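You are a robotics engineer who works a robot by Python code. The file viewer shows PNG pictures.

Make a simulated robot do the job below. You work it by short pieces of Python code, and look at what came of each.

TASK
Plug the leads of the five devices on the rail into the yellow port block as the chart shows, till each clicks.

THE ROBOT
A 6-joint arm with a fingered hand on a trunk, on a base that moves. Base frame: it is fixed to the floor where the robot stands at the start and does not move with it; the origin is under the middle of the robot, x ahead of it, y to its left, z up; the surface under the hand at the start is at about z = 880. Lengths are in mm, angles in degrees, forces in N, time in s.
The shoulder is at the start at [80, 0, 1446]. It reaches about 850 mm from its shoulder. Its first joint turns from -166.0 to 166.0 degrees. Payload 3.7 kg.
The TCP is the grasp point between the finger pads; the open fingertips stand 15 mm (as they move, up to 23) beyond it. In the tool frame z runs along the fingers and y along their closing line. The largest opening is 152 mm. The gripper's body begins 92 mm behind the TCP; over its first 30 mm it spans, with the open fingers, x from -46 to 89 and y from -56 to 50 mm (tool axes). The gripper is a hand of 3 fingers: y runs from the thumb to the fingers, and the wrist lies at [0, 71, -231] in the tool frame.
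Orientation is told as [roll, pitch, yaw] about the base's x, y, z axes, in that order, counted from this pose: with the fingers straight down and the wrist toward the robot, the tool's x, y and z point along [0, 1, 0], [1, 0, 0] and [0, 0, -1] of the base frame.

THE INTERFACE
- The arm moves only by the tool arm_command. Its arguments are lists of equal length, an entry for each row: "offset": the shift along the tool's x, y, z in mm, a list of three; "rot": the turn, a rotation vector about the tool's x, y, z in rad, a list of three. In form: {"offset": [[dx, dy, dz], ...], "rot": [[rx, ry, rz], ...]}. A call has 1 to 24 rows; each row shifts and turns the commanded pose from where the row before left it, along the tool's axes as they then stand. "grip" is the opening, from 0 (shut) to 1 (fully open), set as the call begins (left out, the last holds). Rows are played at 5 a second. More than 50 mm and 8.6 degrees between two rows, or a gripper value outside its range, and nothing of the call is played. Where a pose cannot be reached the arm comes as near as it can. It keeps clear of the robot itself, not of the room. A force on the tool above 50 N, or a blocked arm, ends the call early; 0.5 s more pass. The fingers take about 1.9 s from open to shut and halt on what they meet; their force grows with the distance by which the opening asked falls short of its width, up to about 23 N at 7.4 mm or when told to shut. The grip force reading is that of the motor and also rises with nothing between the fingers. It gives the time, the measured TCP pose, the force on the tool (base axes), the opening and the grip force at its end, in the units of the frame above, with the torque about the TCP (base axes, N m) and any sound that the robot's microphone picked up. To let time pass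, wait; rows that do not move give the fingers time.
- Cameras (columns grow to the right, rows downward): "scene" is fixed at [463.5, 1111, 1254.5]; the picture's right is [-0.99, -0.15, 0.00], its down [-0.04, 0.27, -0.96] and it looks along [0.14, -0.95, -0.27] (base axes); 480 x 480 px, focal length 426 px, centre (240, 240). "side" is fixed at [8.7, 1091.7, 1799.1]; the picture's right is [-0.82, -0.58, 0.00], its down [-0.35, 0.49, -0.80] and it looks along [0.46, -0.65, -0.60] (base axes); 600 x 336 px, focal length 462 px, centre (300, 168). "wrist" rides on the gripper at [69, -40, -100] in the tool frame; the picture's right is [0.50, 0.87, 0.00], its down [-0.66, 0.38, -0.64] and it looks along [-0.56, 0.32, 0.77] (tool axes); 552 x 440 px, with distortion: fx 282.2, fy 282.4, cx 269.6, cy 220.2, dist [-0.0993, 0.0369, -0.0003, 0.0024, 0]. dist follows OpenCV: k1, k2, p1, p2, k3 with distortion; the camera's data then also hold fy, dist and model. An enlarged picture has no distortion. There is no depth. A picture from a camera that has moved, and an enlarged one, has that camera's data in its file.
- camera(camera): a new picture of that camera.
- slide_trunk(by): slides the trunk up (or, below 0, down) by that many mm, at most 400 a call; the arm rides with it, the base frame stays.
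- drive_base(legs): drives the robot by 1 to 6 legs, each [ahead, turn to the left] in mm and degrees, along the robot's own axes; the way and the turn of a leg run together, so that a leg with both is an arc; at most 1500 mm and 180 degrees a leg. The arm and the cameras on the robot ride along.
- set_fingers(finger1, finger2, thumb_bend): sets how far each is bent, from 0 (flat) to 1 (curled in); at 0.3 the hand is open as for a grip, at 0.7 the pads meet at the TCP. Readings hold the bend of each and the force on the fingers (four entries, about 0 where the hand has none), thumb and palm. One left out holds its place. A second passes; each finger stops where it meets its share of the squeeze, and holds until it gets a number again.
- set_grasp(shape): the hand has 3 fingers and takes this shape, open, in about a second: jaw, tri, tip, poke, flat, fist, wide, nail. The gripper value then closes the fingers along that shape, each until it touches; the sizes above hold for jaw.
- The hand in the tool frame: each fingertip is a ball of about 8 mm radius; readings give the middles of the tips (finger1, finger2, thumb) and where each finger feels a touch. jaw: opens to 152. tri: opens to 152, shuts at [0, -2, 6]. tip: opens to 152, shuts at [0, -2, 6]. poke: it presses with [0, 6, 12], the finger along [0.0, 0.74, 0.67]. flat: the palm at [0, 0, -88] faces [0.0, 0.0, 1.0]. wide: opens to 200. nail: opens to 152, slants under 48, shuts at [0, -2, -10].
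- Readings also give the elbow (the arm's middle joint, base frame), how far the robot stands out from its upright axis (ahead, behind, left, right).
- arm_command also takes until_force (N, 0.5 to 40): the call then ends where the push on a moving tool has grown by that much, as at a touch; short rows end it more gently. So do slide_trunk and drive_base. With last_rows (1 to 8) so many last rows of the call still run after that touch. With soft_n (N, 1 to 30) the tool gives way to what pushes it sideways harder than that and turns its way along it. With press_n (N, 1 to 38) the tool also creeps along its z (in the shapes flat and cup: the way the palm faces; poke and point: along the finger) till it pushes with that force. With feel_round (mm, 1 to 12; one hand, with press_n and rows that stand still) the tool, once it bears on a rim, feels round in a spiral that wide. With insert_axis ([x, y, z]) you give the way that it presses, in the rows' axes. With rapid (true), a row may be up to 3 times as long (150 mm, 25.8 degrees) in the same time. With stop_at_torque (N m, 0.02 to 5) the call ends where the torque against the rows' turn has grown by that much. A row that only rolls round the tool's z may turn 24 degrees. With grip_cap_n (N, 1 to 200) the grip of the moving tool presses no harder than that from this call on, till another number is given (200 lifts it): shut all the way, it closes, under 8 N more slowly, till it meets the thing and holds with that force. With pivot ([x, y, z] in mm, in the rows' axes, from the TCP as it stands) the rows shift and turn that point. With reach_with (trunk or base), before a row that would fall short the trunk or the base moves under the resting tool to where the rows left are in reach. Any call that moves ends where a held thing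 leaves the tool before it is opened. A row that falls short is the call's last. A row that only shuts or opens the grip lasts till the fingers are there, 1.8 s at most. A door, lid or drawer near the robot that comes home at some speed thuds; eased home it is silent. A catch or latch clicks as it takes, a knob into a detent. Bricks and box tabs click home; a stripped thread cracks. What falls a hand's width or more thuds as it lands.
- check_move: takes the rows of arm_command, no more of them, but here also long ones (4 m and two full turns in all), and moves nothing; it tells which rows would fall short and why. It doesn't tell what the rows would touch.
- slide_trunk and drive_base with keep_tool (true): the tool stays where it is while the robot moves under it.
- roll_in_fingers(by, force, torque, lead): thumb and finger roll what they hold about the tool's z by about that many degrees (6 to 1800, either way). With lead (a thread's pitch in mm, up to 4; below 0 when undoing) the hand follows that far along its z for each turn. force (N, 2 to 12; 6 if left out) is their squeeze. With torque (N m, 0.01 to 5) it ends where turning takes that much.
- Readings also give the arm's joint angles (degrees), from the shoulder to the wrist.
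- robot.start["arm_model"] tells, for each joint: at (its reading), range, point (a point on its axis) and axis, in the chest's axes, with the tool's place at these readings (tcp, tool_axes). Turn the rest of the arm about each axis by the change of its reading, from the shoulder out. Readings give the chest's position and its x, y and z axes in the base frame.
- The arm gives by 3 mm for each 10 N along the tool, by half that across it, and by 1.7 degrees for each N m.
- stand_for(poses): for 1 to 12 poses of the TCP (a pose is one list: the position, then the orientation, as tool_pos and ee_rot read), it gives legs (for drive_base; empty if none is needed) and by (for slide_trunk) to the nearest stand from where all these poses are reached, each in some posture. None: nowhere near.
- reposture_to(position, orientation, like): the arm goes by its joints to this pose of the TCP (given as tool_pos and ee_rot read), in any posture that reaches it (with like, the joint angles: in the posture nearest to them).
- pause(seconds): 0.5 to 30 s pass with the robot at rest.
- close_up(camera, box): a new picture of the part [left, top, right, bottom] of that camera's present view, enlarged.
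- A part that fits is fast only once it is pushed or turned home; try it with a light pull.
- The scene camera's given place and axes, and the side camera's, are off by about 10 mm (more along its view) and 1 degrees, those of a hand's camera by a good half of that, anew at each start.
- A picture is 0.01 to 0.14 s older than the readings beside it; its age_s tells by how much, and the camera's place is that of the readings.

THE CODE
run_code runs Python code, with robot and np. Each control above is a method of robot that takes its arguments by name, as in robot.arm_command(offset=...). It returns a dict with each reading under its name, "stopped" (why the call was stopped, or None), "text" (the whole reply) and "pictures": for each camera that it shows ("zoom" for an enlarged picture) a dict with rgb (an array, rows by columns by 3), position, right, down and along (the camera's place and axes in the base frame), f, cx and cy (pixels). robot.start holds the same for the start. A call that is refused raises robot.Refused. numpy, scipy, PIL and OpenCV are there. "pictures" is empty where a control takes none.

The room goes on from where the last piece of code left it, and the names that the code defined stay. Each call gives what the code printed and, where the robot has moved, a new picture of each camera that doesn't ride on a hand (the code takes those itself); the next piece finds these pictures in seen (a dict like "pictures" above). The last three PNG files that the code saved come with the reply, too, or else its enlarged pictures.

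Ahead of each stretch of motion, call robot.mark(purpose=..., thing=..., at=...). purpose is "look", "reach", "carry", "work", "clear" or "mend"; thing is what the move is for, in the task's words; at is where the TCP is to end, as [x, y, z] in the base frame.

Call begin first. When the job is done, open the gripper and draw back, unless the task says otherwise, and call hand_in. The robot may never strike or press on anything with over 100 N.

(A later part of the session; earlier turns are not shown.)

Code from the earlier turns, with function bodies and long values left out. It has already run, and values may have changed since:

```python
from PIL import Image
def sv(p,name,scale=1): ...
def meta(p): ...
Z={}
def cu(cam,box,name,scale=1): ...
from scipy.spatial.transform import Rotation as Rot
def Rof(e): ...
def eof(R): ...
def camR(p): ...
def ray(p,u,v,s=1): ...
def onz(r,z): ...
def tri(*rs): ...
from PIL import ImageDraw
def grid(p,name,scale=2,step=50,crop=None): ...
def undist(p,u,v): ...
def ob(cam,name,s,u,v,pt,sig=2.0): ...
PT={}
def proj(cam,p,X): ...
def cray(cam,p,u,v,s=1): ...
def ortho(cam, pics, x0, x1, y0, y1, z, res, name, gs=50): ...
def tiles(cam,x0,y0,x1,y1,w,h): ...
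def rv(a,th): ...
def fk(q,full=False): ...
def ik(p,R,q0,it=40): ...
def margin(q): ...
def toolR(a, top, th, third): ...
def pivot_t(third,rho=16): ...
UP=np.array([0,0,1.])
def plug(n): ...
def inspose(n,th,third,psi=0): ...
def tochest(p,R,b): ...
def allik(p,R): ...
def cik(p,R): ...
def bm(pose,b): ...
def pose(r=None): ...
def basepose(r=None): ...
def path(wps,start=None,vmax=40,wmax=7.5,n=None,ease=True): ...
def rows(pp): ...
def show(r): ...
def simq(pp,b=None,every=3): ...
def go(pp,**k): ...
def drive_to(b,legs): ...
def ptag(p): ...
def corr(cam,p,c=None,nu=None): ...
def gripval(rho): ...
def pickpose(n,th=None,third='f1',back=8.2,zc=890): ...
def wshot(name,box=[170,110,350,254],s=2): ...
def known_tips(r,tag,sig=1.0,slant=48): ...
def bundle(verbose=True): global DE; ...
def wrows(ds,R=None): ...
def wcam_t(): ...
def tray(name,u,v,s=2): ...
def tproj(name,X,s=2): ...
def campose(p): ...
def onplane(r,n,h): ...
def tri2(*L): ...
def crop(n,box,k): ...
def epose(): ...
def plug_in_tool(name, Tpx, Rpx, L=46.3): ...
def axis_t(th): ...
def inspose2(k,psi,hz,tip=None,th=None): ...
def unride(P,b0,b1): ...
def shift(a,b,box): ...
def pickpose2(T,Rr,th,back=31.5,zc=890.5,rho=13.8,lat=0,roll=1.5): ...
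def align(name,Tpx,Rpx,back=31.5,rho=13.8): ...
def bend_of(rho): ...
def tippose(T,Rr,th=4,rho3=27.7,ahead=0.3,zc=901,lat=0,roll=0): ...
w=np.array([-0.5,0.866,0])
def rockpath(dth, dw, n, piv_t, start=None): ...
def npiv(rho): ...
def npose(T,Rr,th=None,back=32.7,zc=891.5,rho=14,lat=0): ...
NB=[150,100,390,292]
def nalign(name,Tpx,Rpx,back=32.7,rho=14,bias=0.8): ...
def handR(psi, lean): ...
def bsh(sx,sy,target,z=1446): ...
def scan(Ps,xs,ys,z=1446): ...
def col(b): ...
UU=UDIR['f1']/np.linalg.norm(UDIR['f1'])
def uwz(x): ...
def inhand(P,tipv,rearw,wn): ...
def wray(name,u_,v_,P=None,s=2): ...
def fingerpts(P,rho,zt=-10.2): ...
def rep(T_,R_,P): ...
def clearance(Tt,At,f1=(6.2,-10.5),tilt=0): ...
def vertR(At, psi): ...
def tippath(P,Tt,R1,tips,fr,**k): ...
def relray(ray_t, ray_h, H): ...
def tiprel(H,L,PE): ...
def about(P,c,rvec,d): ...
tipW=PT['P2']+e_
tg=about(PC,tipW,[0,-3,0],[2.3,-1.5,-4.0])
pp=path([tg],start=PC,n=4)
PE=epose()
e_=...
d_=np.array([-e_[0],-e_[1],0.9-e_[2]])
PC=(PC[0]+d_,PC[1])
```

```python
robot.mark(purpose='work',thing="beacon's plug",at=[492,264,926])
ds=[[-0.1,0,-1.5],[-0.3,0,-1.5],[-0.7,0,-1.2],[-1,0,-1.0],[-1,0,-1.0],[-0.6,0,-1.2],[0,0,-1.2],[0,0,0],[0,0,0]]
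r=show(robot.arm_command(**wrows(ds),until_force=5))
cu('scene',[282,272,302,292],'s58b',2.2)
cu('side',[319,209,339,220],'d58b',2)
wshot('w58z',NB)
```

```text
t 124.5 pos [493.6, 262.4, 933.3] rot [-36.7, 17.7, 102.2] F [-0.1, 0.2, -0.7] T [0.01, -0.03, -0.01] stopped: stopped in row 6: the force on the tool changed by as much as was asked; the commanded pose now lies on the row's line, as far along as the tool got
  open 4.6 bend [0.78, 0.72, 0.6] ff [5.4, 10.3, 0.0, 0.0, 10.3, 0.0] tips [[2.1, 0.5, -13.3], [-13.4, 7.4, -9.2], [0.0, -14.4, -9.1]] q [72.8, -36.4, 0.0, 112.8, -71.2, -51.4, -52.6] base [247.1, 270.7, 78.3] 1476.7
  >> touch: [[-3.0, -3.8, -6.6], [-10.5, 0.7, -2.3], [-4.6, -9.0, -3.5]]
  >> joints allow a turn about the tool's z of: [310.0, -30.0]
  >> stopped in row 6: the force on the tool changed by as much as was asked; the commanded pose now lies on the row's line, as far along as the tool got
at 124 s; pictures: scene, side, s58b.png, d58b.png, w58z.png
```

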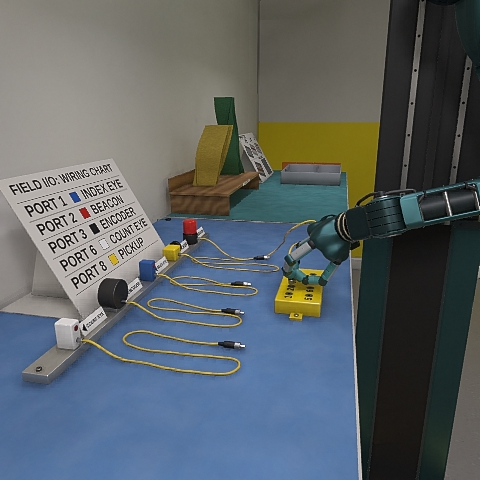

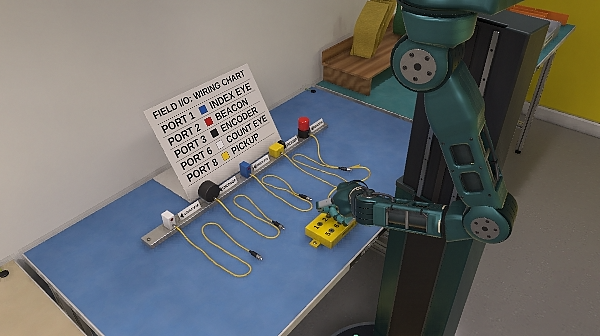

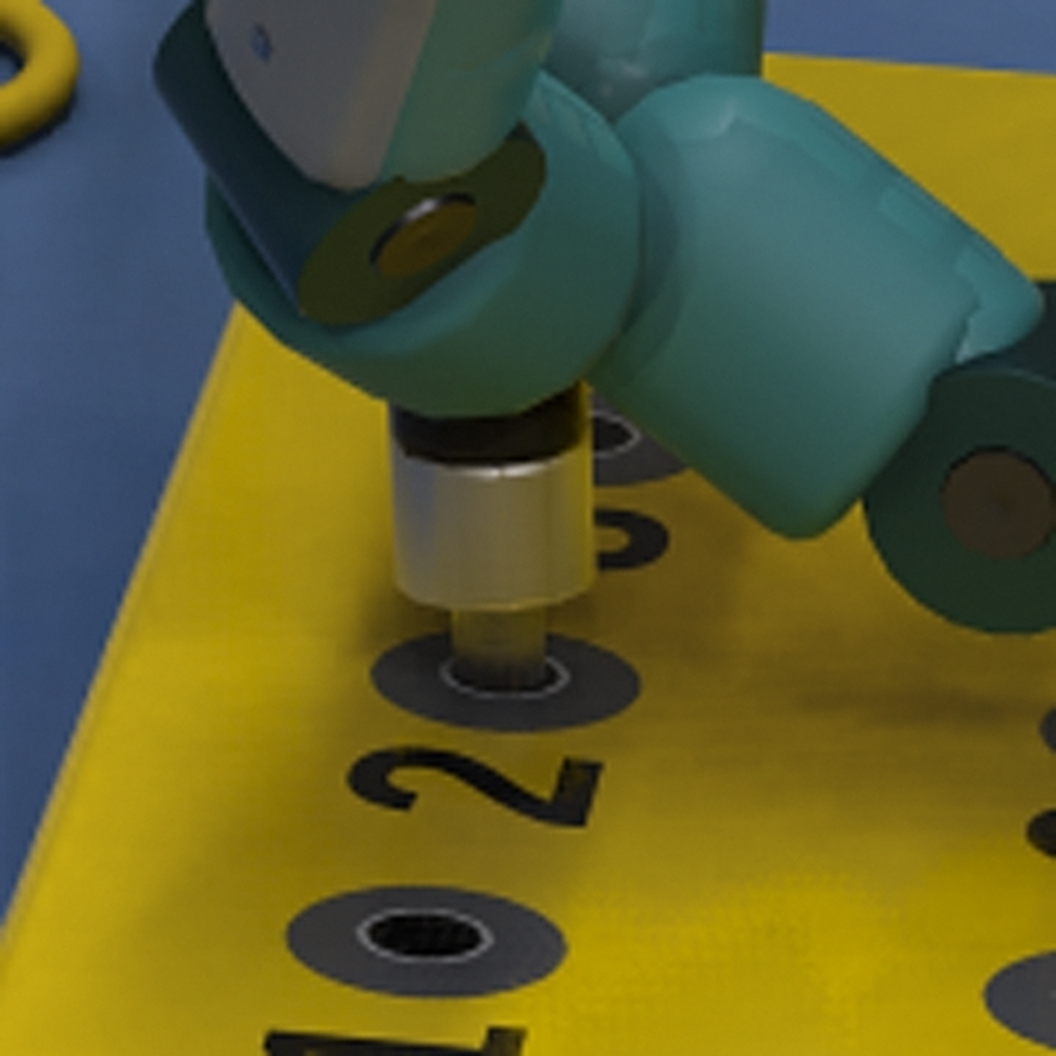

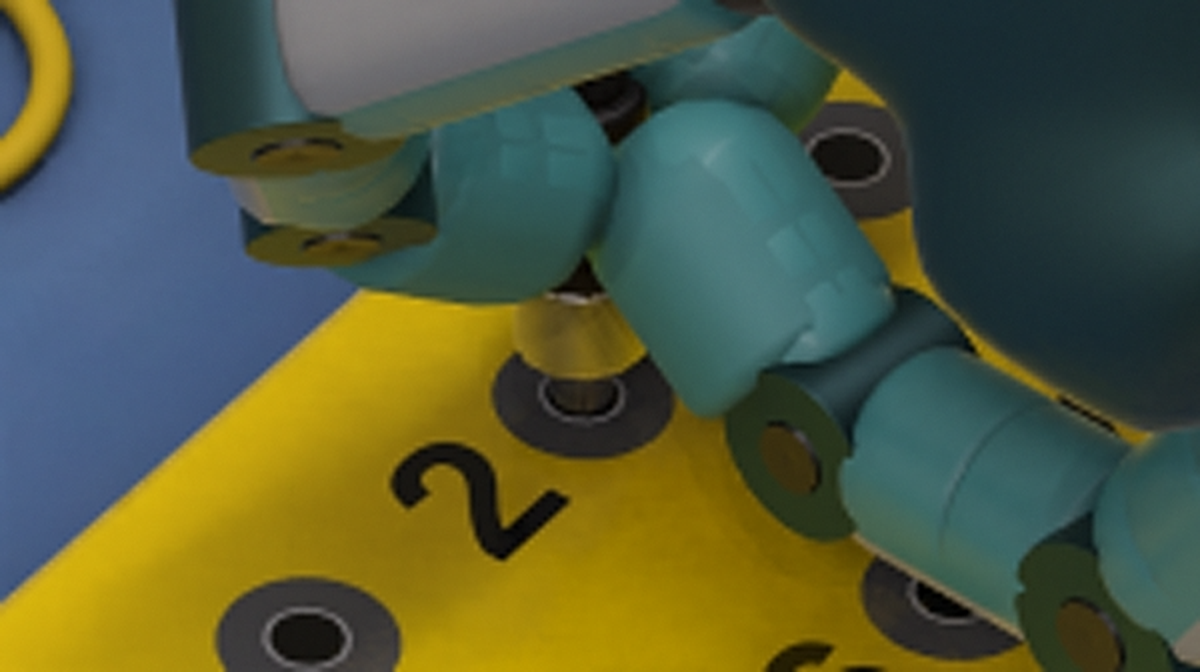

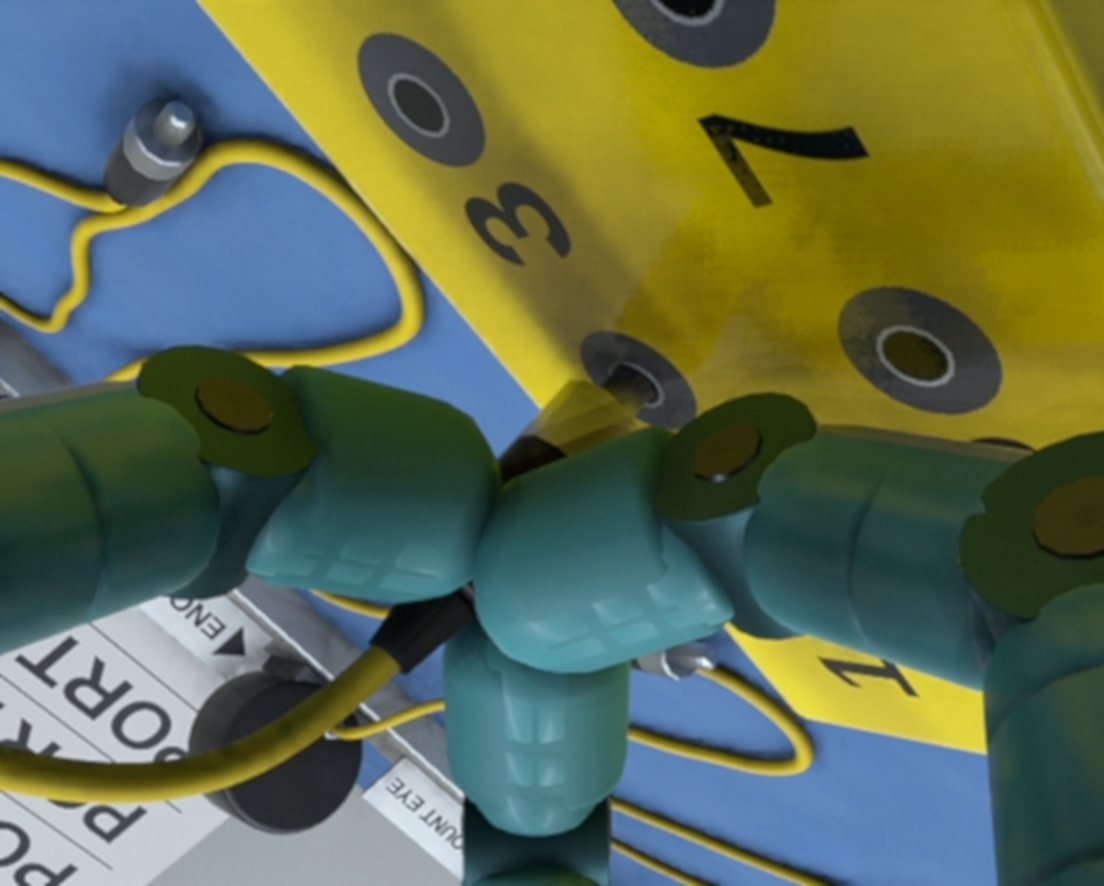

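```python
ds=[[-1,0,-0.8],[-0.8,0,-1.2],[0,0,-1.5],[0,0,-1.5],[0,0,-1.5],[0,0,0],[0,0,0]]
r=show(robot.arm_command(**wrows(ds),grip_cap_n=16))
cu('scene',[282,272,302,292],'s59b',2.2)
cu('side',[319,209,339,220],'d59b',2)
wshot('w59z',NB)
```

```text
t 125.9 pos [492.1, 263.1, 928.5] rot [-36.5, 17.6, 102.2] F [2.1, 0.1, 6.3] T [-0.03, -0.03, 0.01] stopped: None
  open 3.6 bend [0.83, 0.72, 0.6] ff [0.0, 16.0, 0.1, 0.1, 16.7, 0.1] tips [[-5.2, -2.3, -18.6], [-13.4, 7.4, -9.2], [-0.3, -12.6, -8.9]] q [72.7, -36.3, 0.0, 112.0, -71.8, -51.2, -51.7] base [247.1, 270.7, 78.3] 1477.8
  >> mean force: [1.32, -0.51, 5.37]
  >> touch: [-, [-11.1, 0.8, -2.5], [-4.4, -9.5, -2.2]]
  >> joints allow a turn about the tool's z of: [310.0, -20.0]
at 126 s; pictures: scene, side, s59b.png, d59b.png, w59z.png
```

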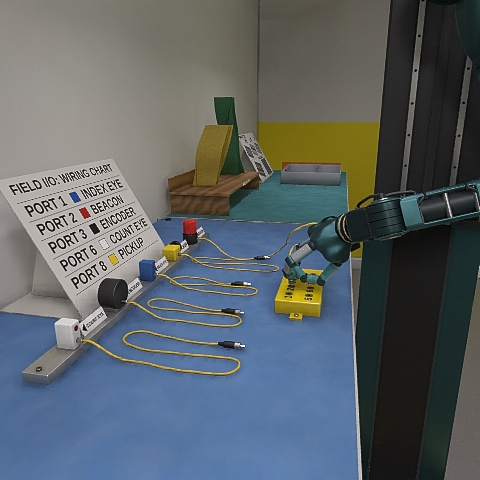

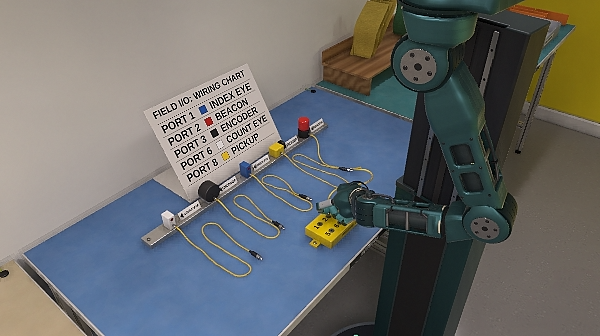

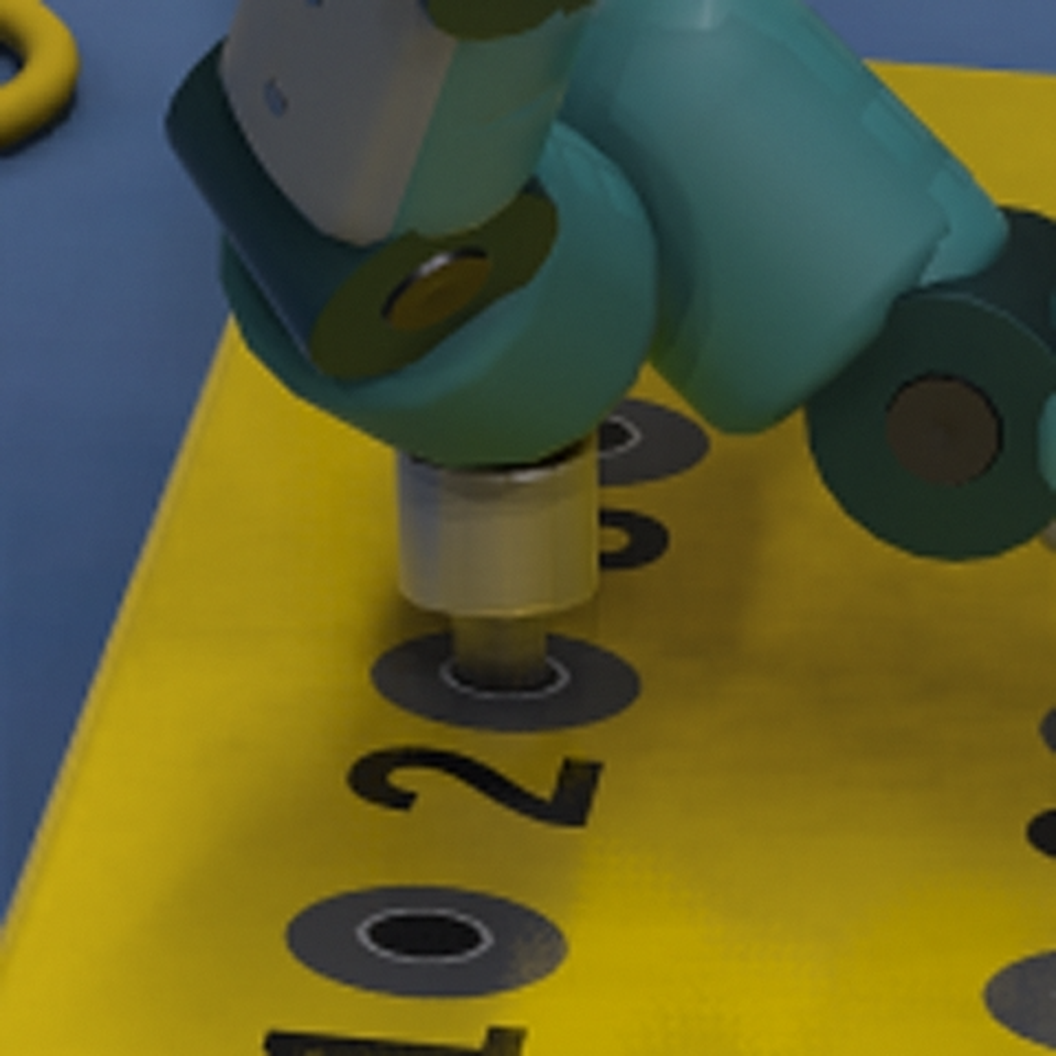

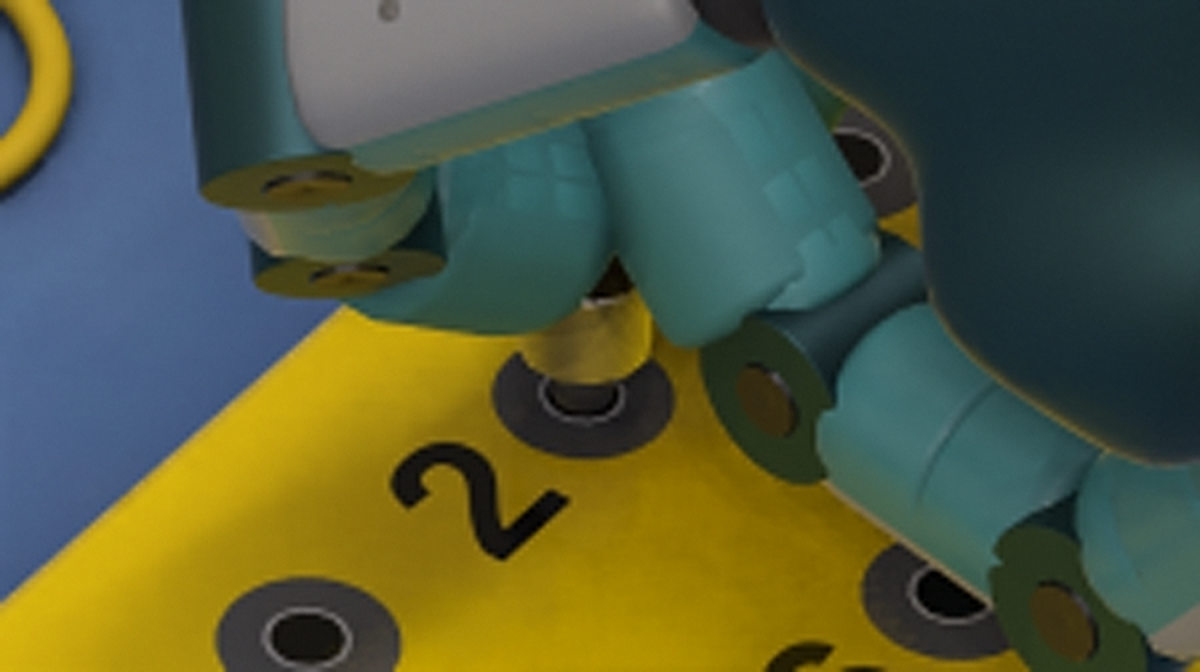

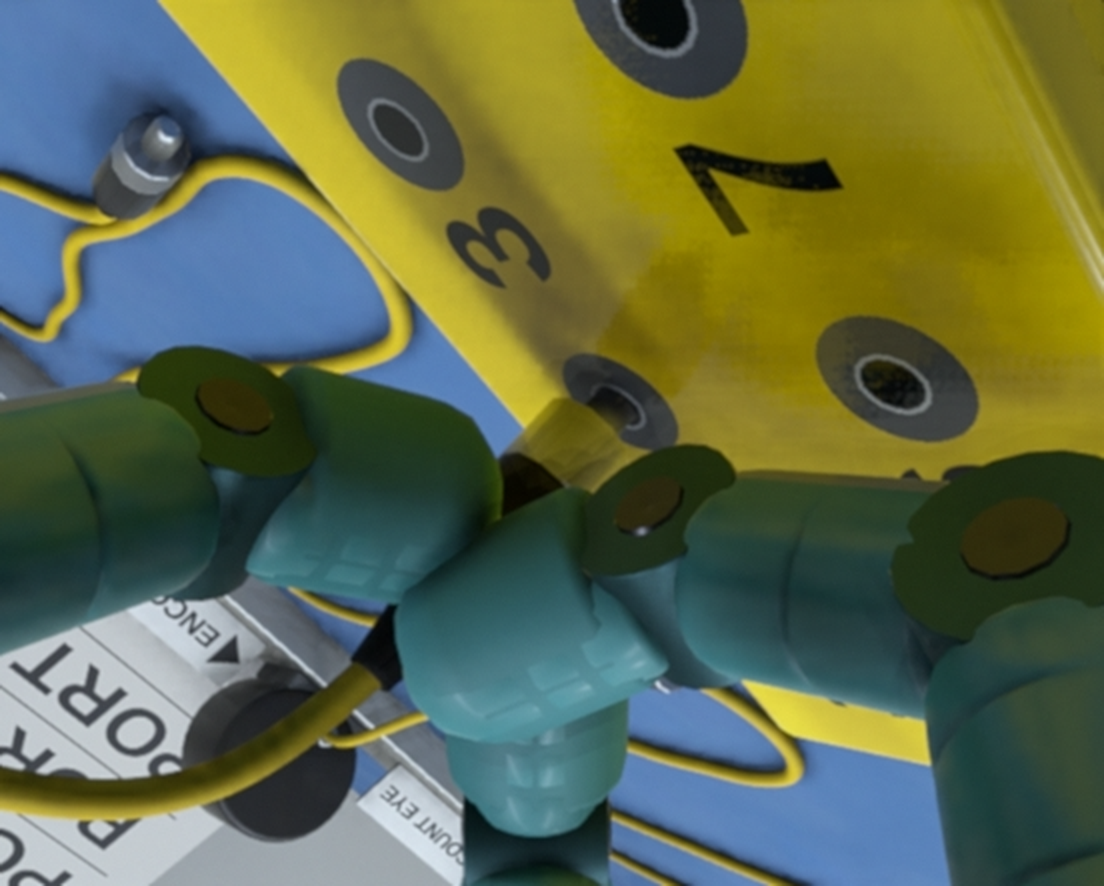

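```python
wshot('w59b',[255,165,335,229],2)
PE=epose(); print(PE[0])
def overlay(cam,name,H,hpx,tip,axis,PE=None,out=None):
    s=2.2 if cam=='scene' else 2
    f=(lambda X:tproj(name,(np.asarray(X)-PE[0])@PE[1])) if cam=='wrist' else (lambda X:proj(cam,Z[name],X)*s)
    off=np.array(hpx)-f(H); im=Image.open(name+'.png').convert('RGB'); d=ImageDraw.Draw(im)
    axis=np.array(axis,float); axis/=np.linalg.norm(axis); e1_=np.cross(axis,[0,1,0]); e1_/=np.linalg.norm(e1_); e2_=np.cross(axis,e1_)
    an=np.linspace(0,2*np.pi,40)[:,None]
    for l_,r_ in ((9.7,5.8),(19.2,5.8),(37.2,5.7),(47,2.8)):
        q=f(H+np.array(tip)+axis*l_+r_*(np.cos(an)*e1_+np.sin(an)*e2_))+off
        for x in q: d.ellipse([x[0]-1.5,x[1]-1.5,x[0]+1.5,x[1]+1.5],fill=(255,0,0))
    im.save(out or 'ov_'+cam+'.png')
overlay('scene','s59b',PT['P2'],(505,676),(0,0,-3.4),(0,0,1))
overlay('side','d59b',PT['P2'],(582,395),(0,0,-3.4),(0,0,1))
```

```text
[492.83 263.03 929.9 ]
at 126 s; pictures: w59b.png, ov_scene.png, ov_side.png
```

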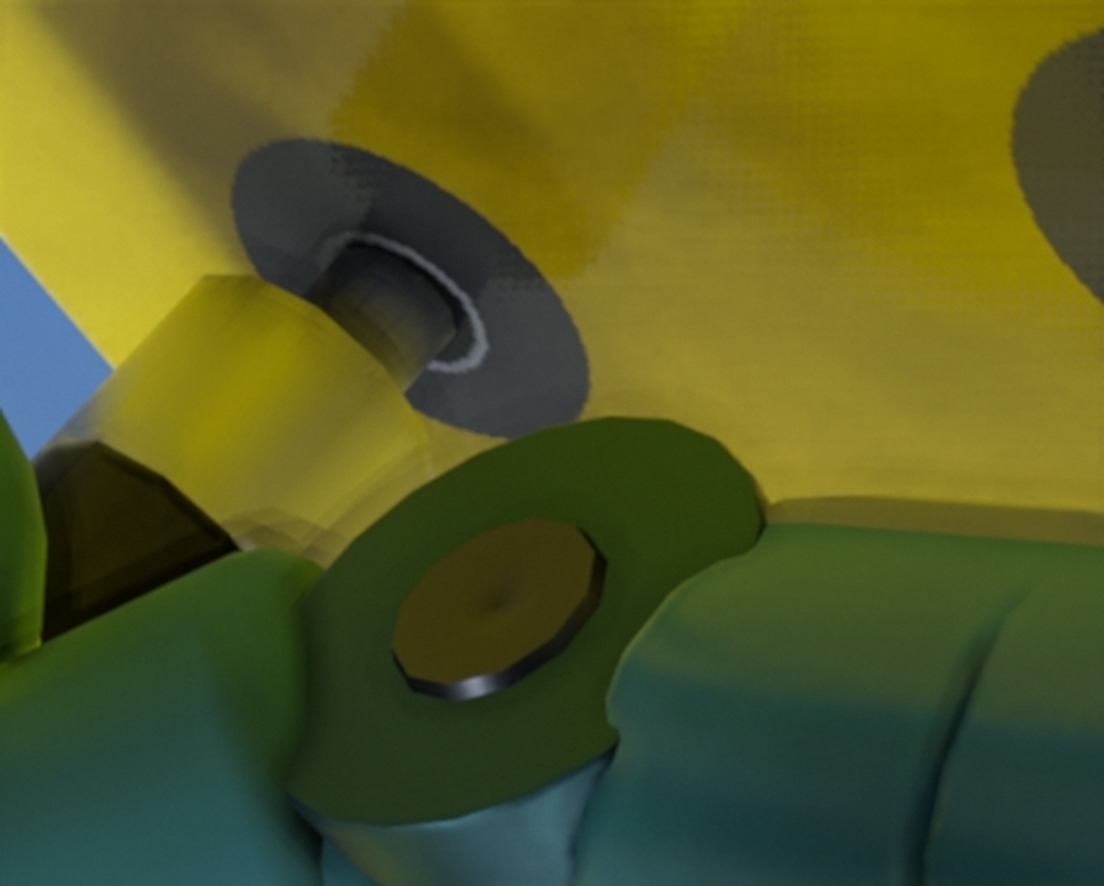

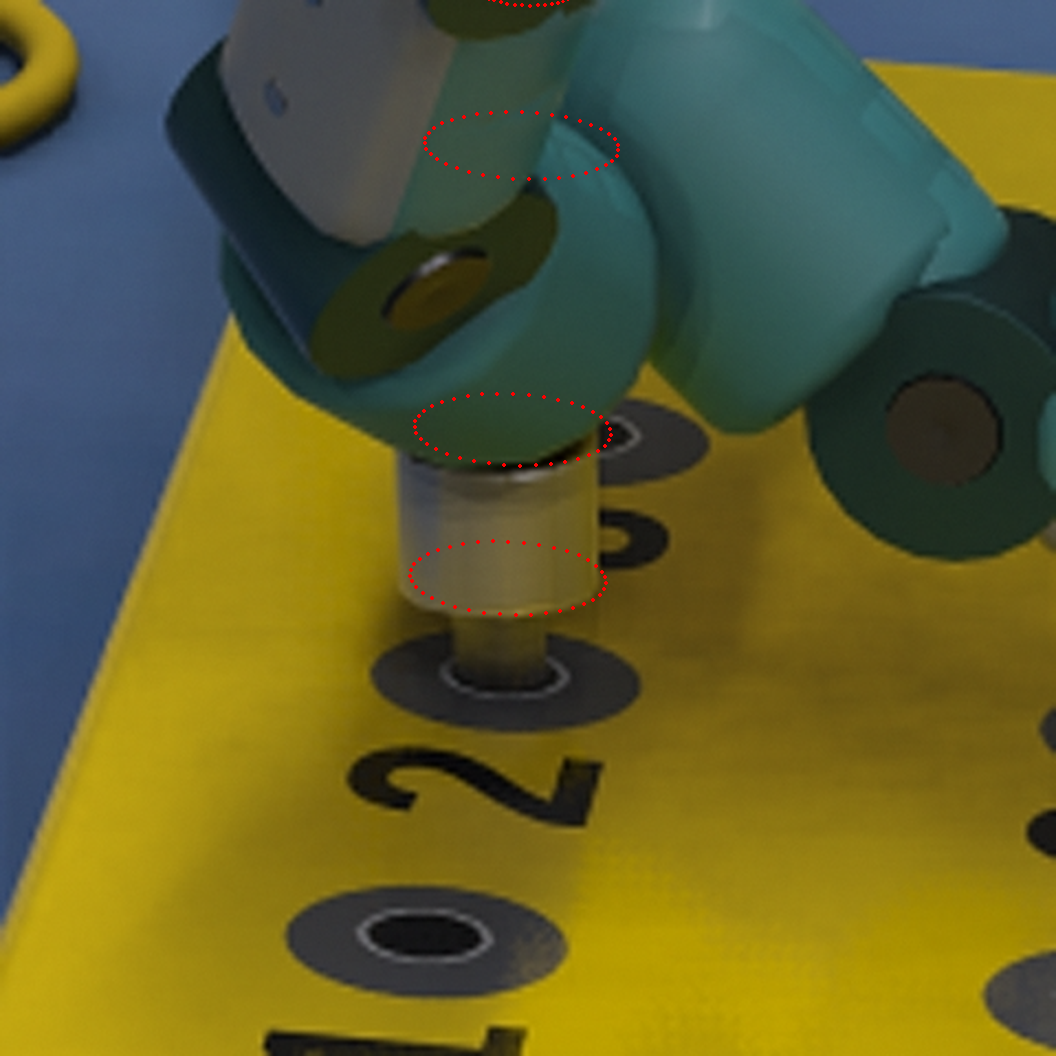

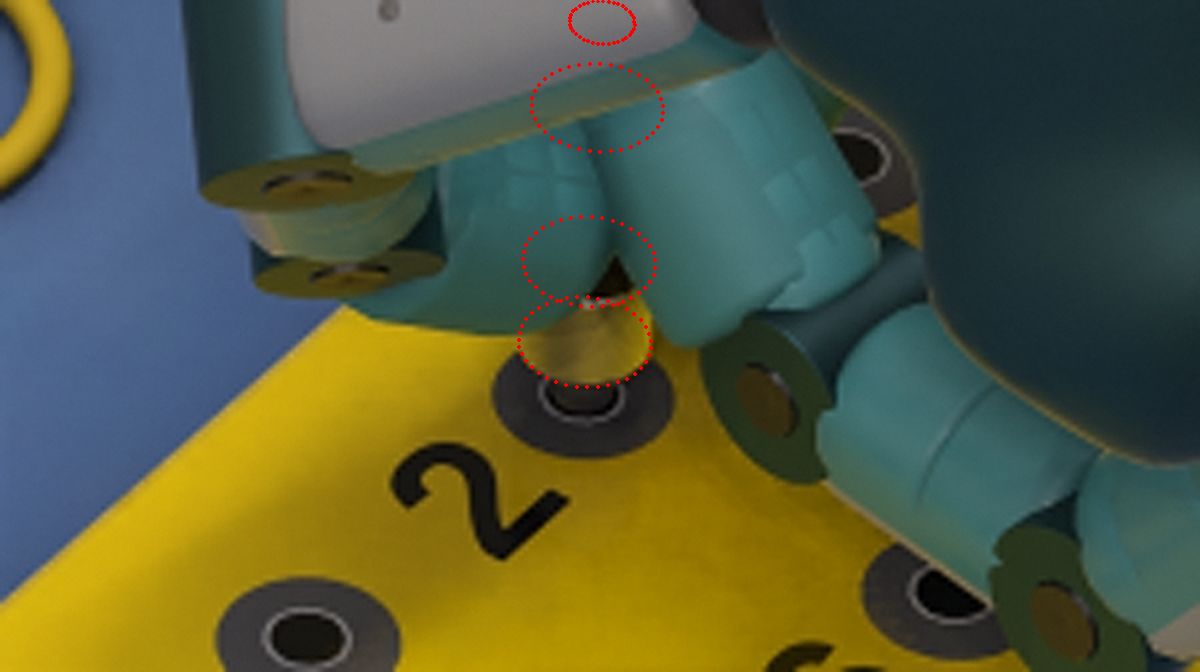

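```python
PIV=-8.6*UU-2.3*UP
def rock(P,ang,d,n,piv=PIV):
    c=P[0]+P[1]@piv; ax=P[1]@w; ax[2]=0; ax/=np.linalg.norm(ax)
    wt=np.ones(n); wt[0]=wt[-1]=0.5; f=np.r_[0,np.cumsum(wt)/wt.sum()]
    return [about(P,c,ax*ang*x,np.array(d,float)*x) for x in f]
pp=rock(PE,18,[-1.0,0.8,-0.3],7)
print(simq(pp))
r=go(pp+[pp[-1]],grip_cap_n=10)
cu('scene',[282,272,302,292],'s60b',2.2)
cu('side',[319,209,339,220],'d60b',2)
wshot('w60z',NB)
```

```text
0 [492.83 263.03 929.9 ] 30 [ 72 -36 112 -71 -52 -52]
    3 [491.52 263.54 930.5 ] 30 [ 76 -34 117 -59 -54 -70]
    6 [490.09 264.13 931.37] 27 [ 79 -30 120 -48 -61 -87]
    7 [489.86 264.23 931.53] 26 [ 79 -30 121 -47 -62 -90]
26.44196373241904
t 127.9 pos [490.5, 264.0, 931.0] rot [-20.3, 10.0, 105.9] F [1.5, -0.5, 4.8] T [0.01, -0.1, -0.01] stopped: None
  open 1.8 bend [0.82, 0.72, 0.6] ff [6.2, 12.6, 0.0, 0.0, 13.0, 0.0] tips [[-4.0, -1.6, -17.6], [-13.4, 6.7, -7.8], [0.0, -13.5, -8.1]] q [79.4, -29.8, 0.0, 120.2, -47.2, -61.8, -88.8] base [247.1, 270.7, 78.3] 1477.8
  >> touch: [[-9.8, -5.8, -11.8], [-11.6, 0.7, 0.0], [-5.5, -9.1, -0.2]]
  >> joints allow a turn about the tool's z of: [90.0, -30.0]
at 128 s; pictures: scene, side, s60b.png, d60b.png, w60z.png
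```

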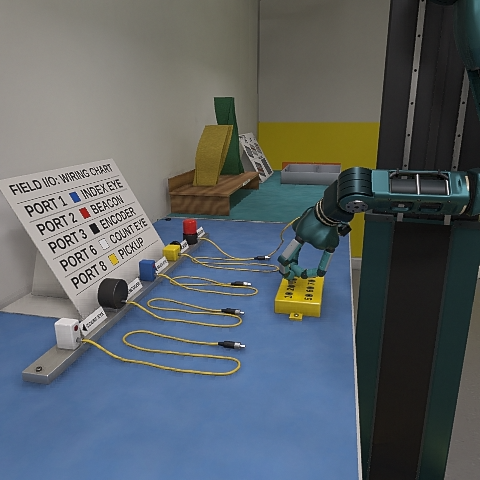

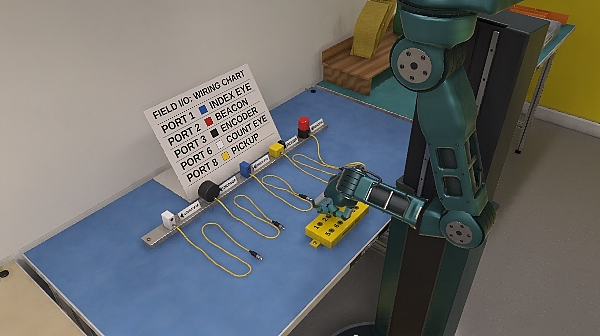

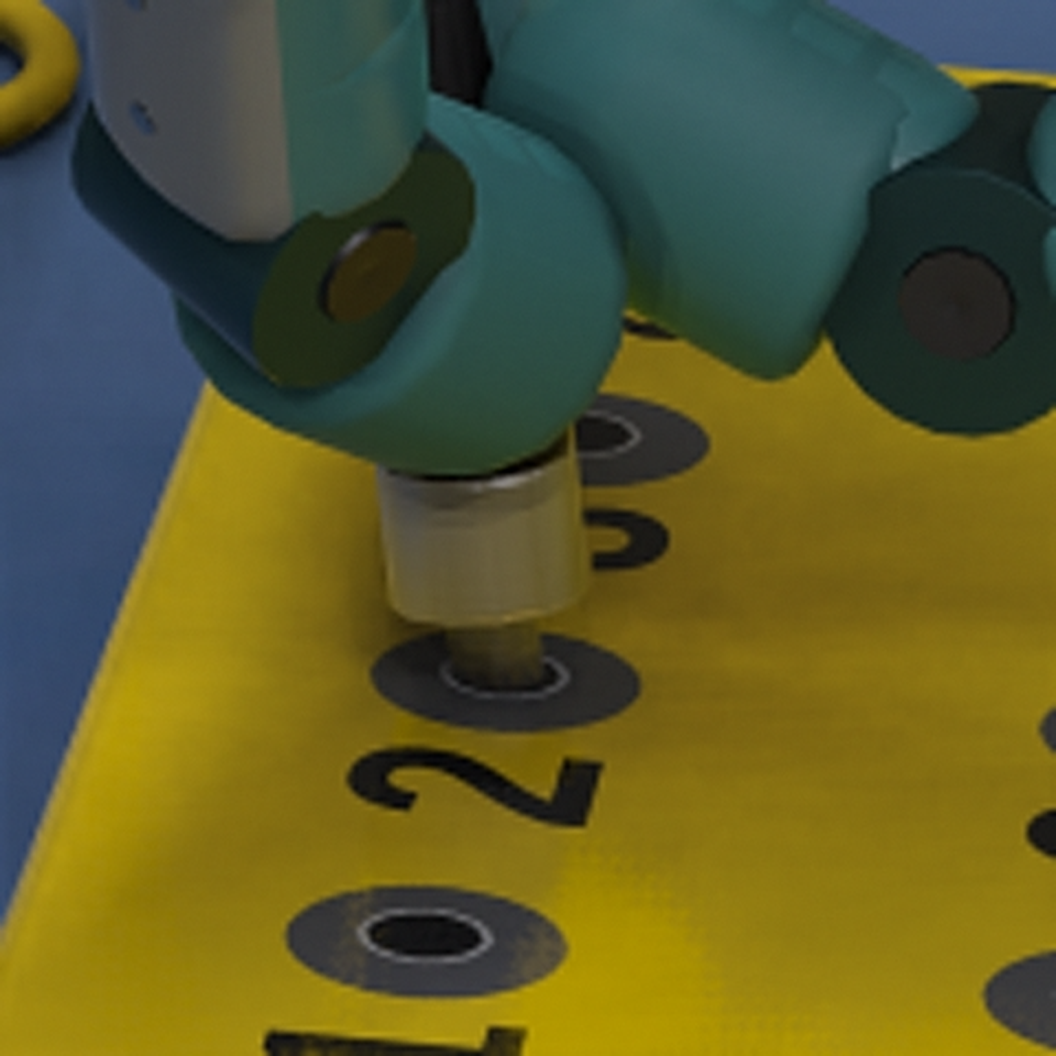

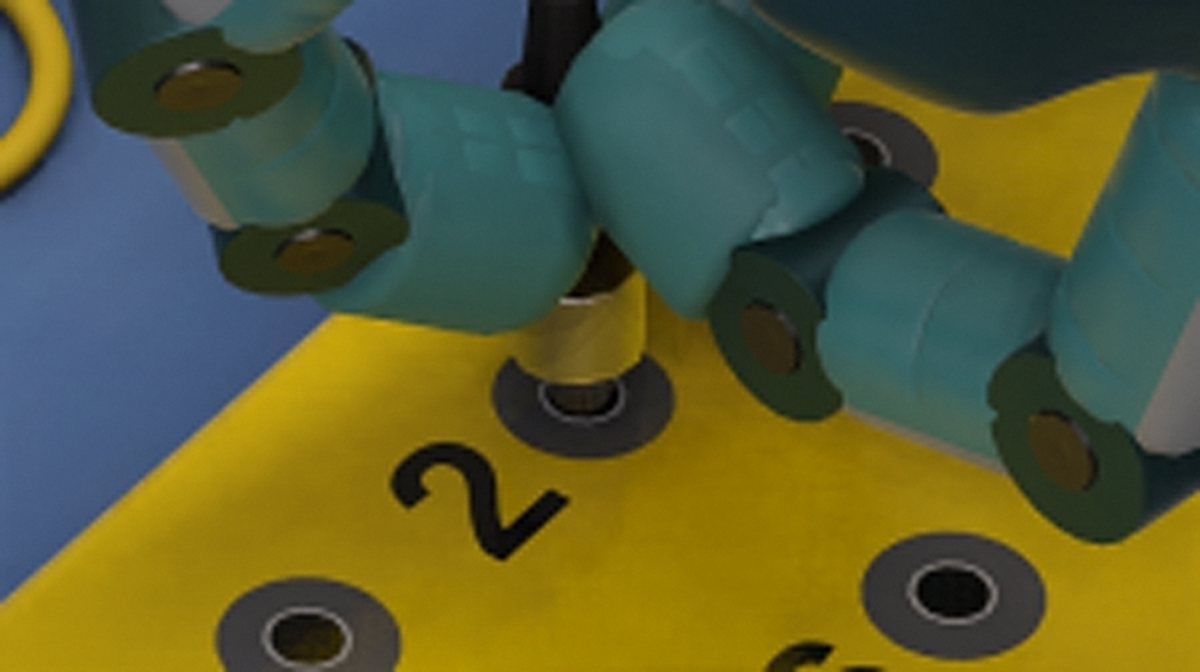

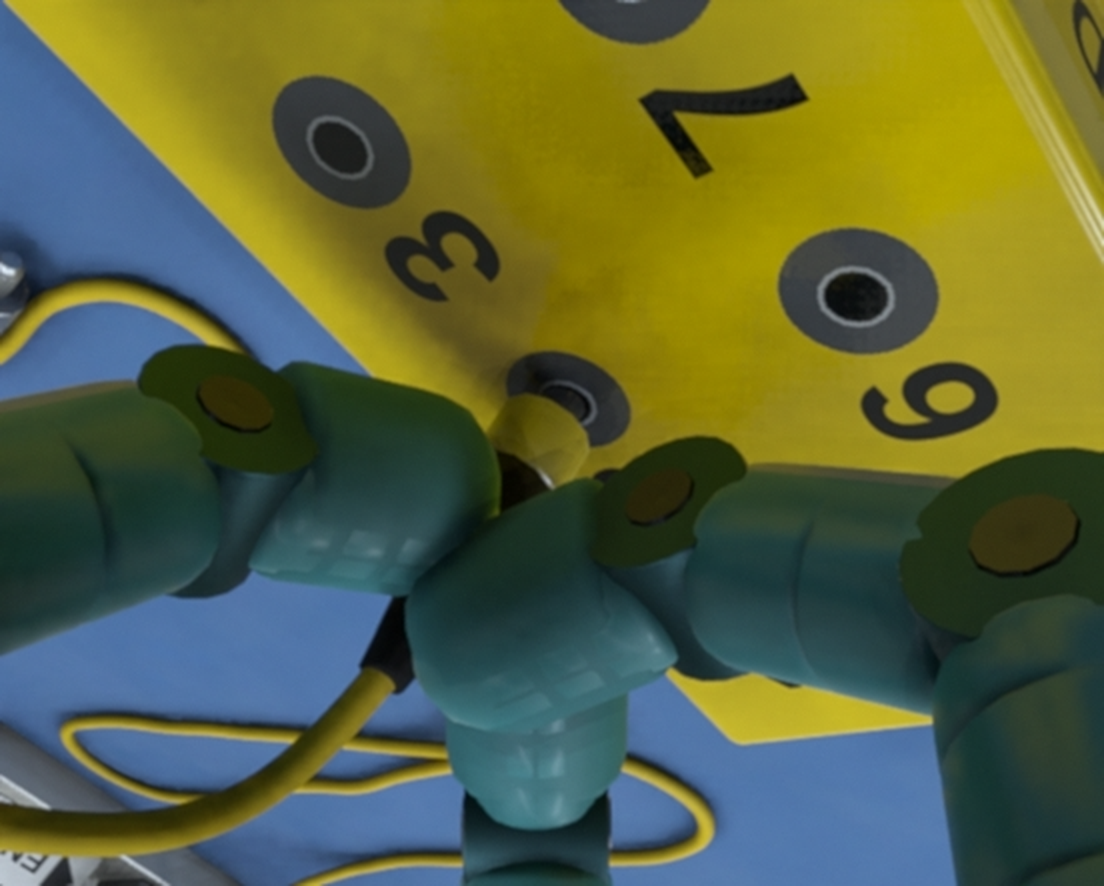

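```python
r=show(robot.arm_command(**wrows([[0,0,0]]*3),grip_cap_n=3))
cu('scene',[280,270,304,294],'s61b',2.2)
wshot('w61z',NB)
```

```text
t 129.0 pos [489.0, 263.9, 930.1] rot [-20.2, 10.0, 105.9] F [0.7, 0.2, 5.7] T [-0.01, -0.1, -0.01] stopped: None
  open 1.8 bend [0.81, 0.72, 0.6] ff [5.6, 7.1, 0.0, 0.0, 8.4, 0.1] tips [[-3.0, -1.3, -17.8], [-13.4, 6.7, -7.8], [-0.5, -14.3, -6.6]] q [79.4, -29.9, 0.0, 120.3, -47.1, -61.9, -89.0] base [247.1, 270.7, 78.3] 1477.8
  >> mean force: [1.42, 0.0, 6.14]
  >> touch: [[-6.2, -5.1, -9.3], [-11.1, 1.5, -1.0], [-3.9, -9.2, -1.9]]
  >> joints allow a turn about the tool's z of: [90.0, -30.0]
at 129 s; pictures: scene, side, s61b.png, w61z.png
```

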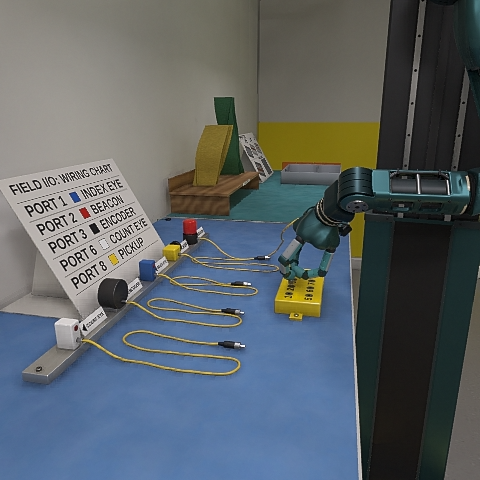

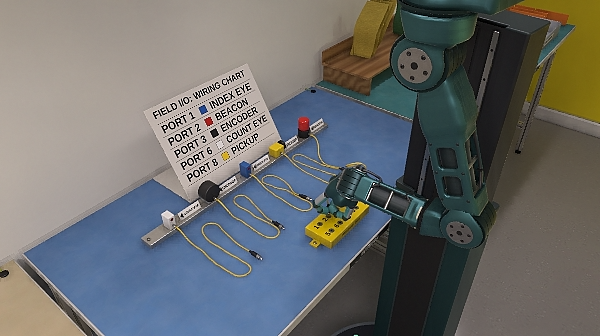

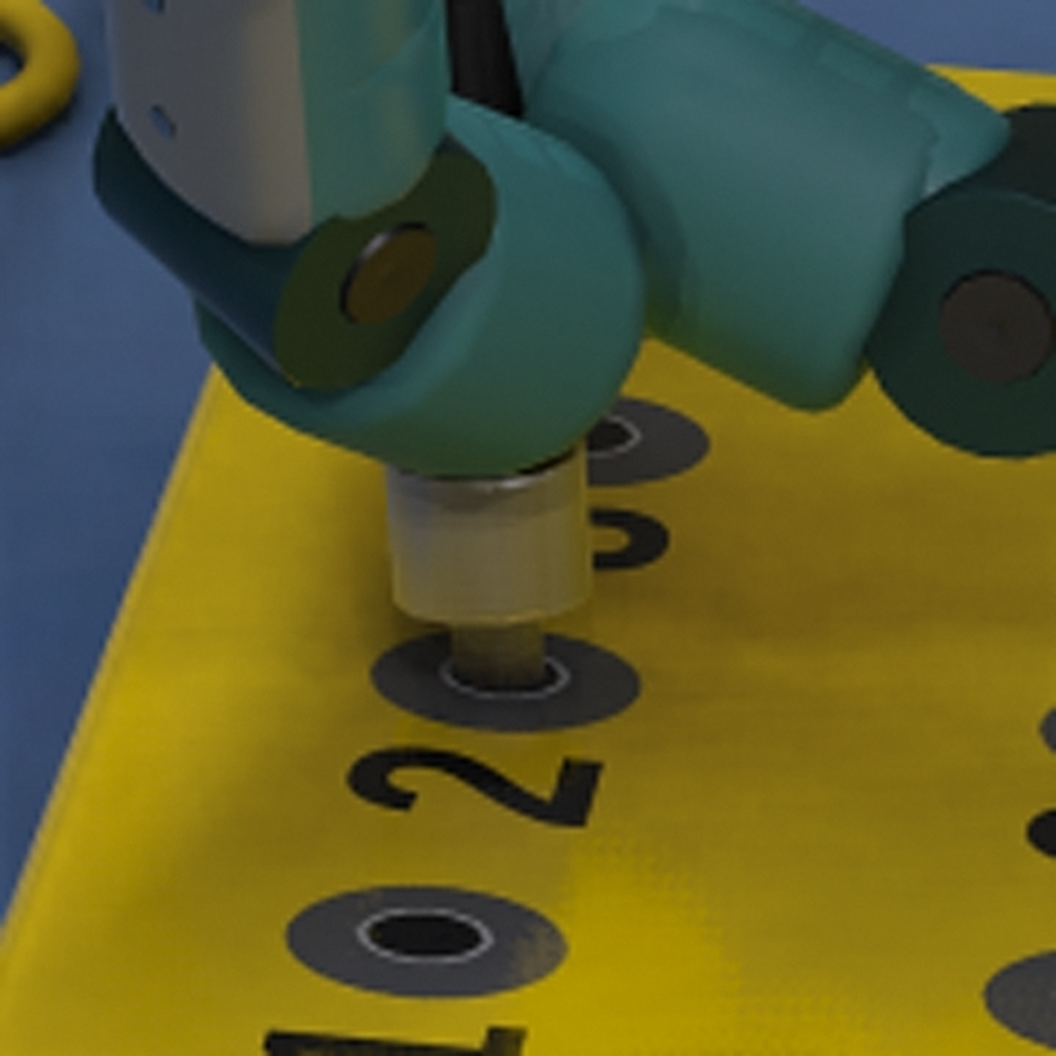

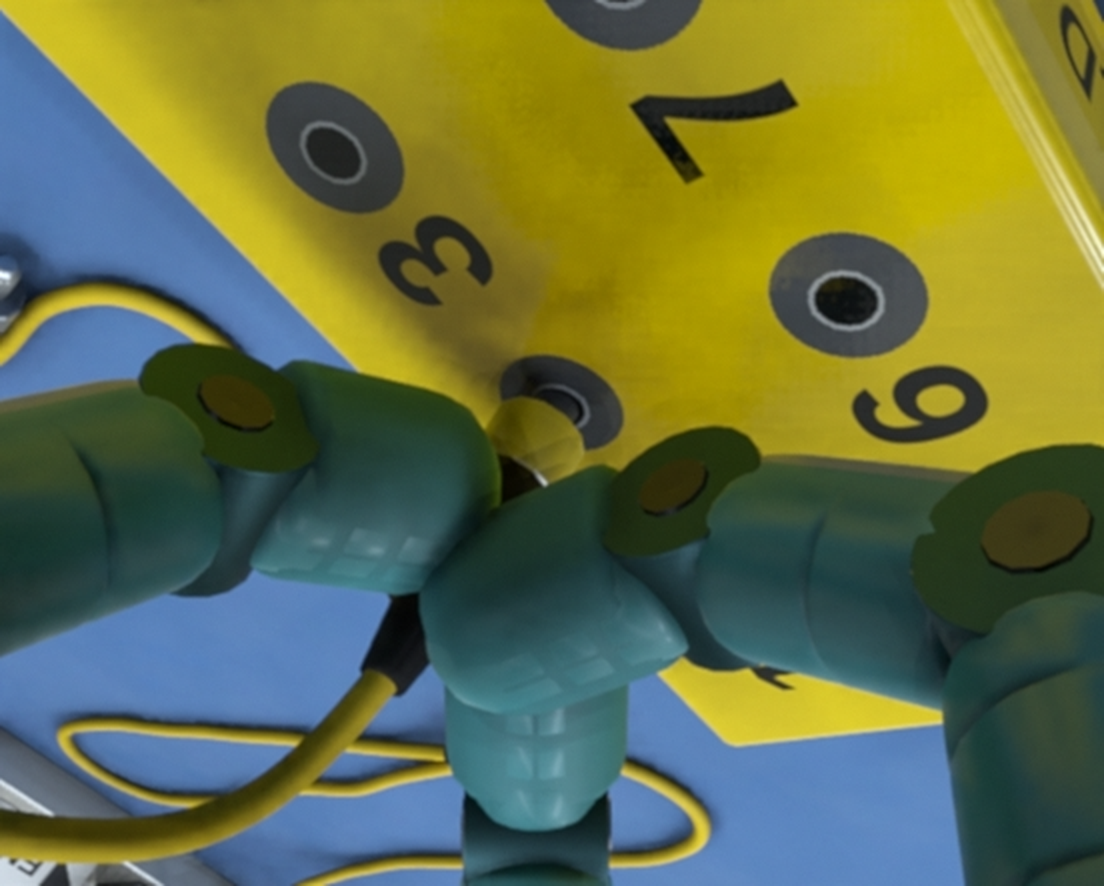

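```python
PE=epose()
pp=rock(PE,6,[-1.2,0.2,-3.0],5)
r=go(pp+[pp[-1]]*2)
cu('scene',[280,270,304,294],'s62b',2.2)
cu('side',[319,209,339,220],'d62b',2)
wshot('w62z',NB)
```

```text
t 130.5 pos [489.0, 264.4, 929.1] rot [-15.0, 7.1, 106.8] F [-2.0, 0.7, 8.1] T [-0.02, -0.05, 0.03] stopped: None
  open 2.6 bend [0.81, 0.72, 0.6] ff [7.3, 6.8, 0.0, 0.0, 7.8, 0.0] tips [[-1.9, -1.2, -17.1], [-13.4, 6.7, -7.8], [0.2, -13.0, -8.0]] q [81.0, -26.6, 0.0, 120.7, -42.2, -67.6, -97.7] base [247.1, 270.7, 78.3] 1478.0
  >> mean force: [-1.86, 1.48, 8.75]
  >> touch: [[-6.8, -5.1, -10.3], [-10.8, 1.0, -0.1], [-4.2, -7.6, -3.0]]
  >> joints allow a turn about the tool's z of: [70.0, -30.0]
at 131 s; pictures: scene, side, s62b.png, d62b.png, w62z.png
```

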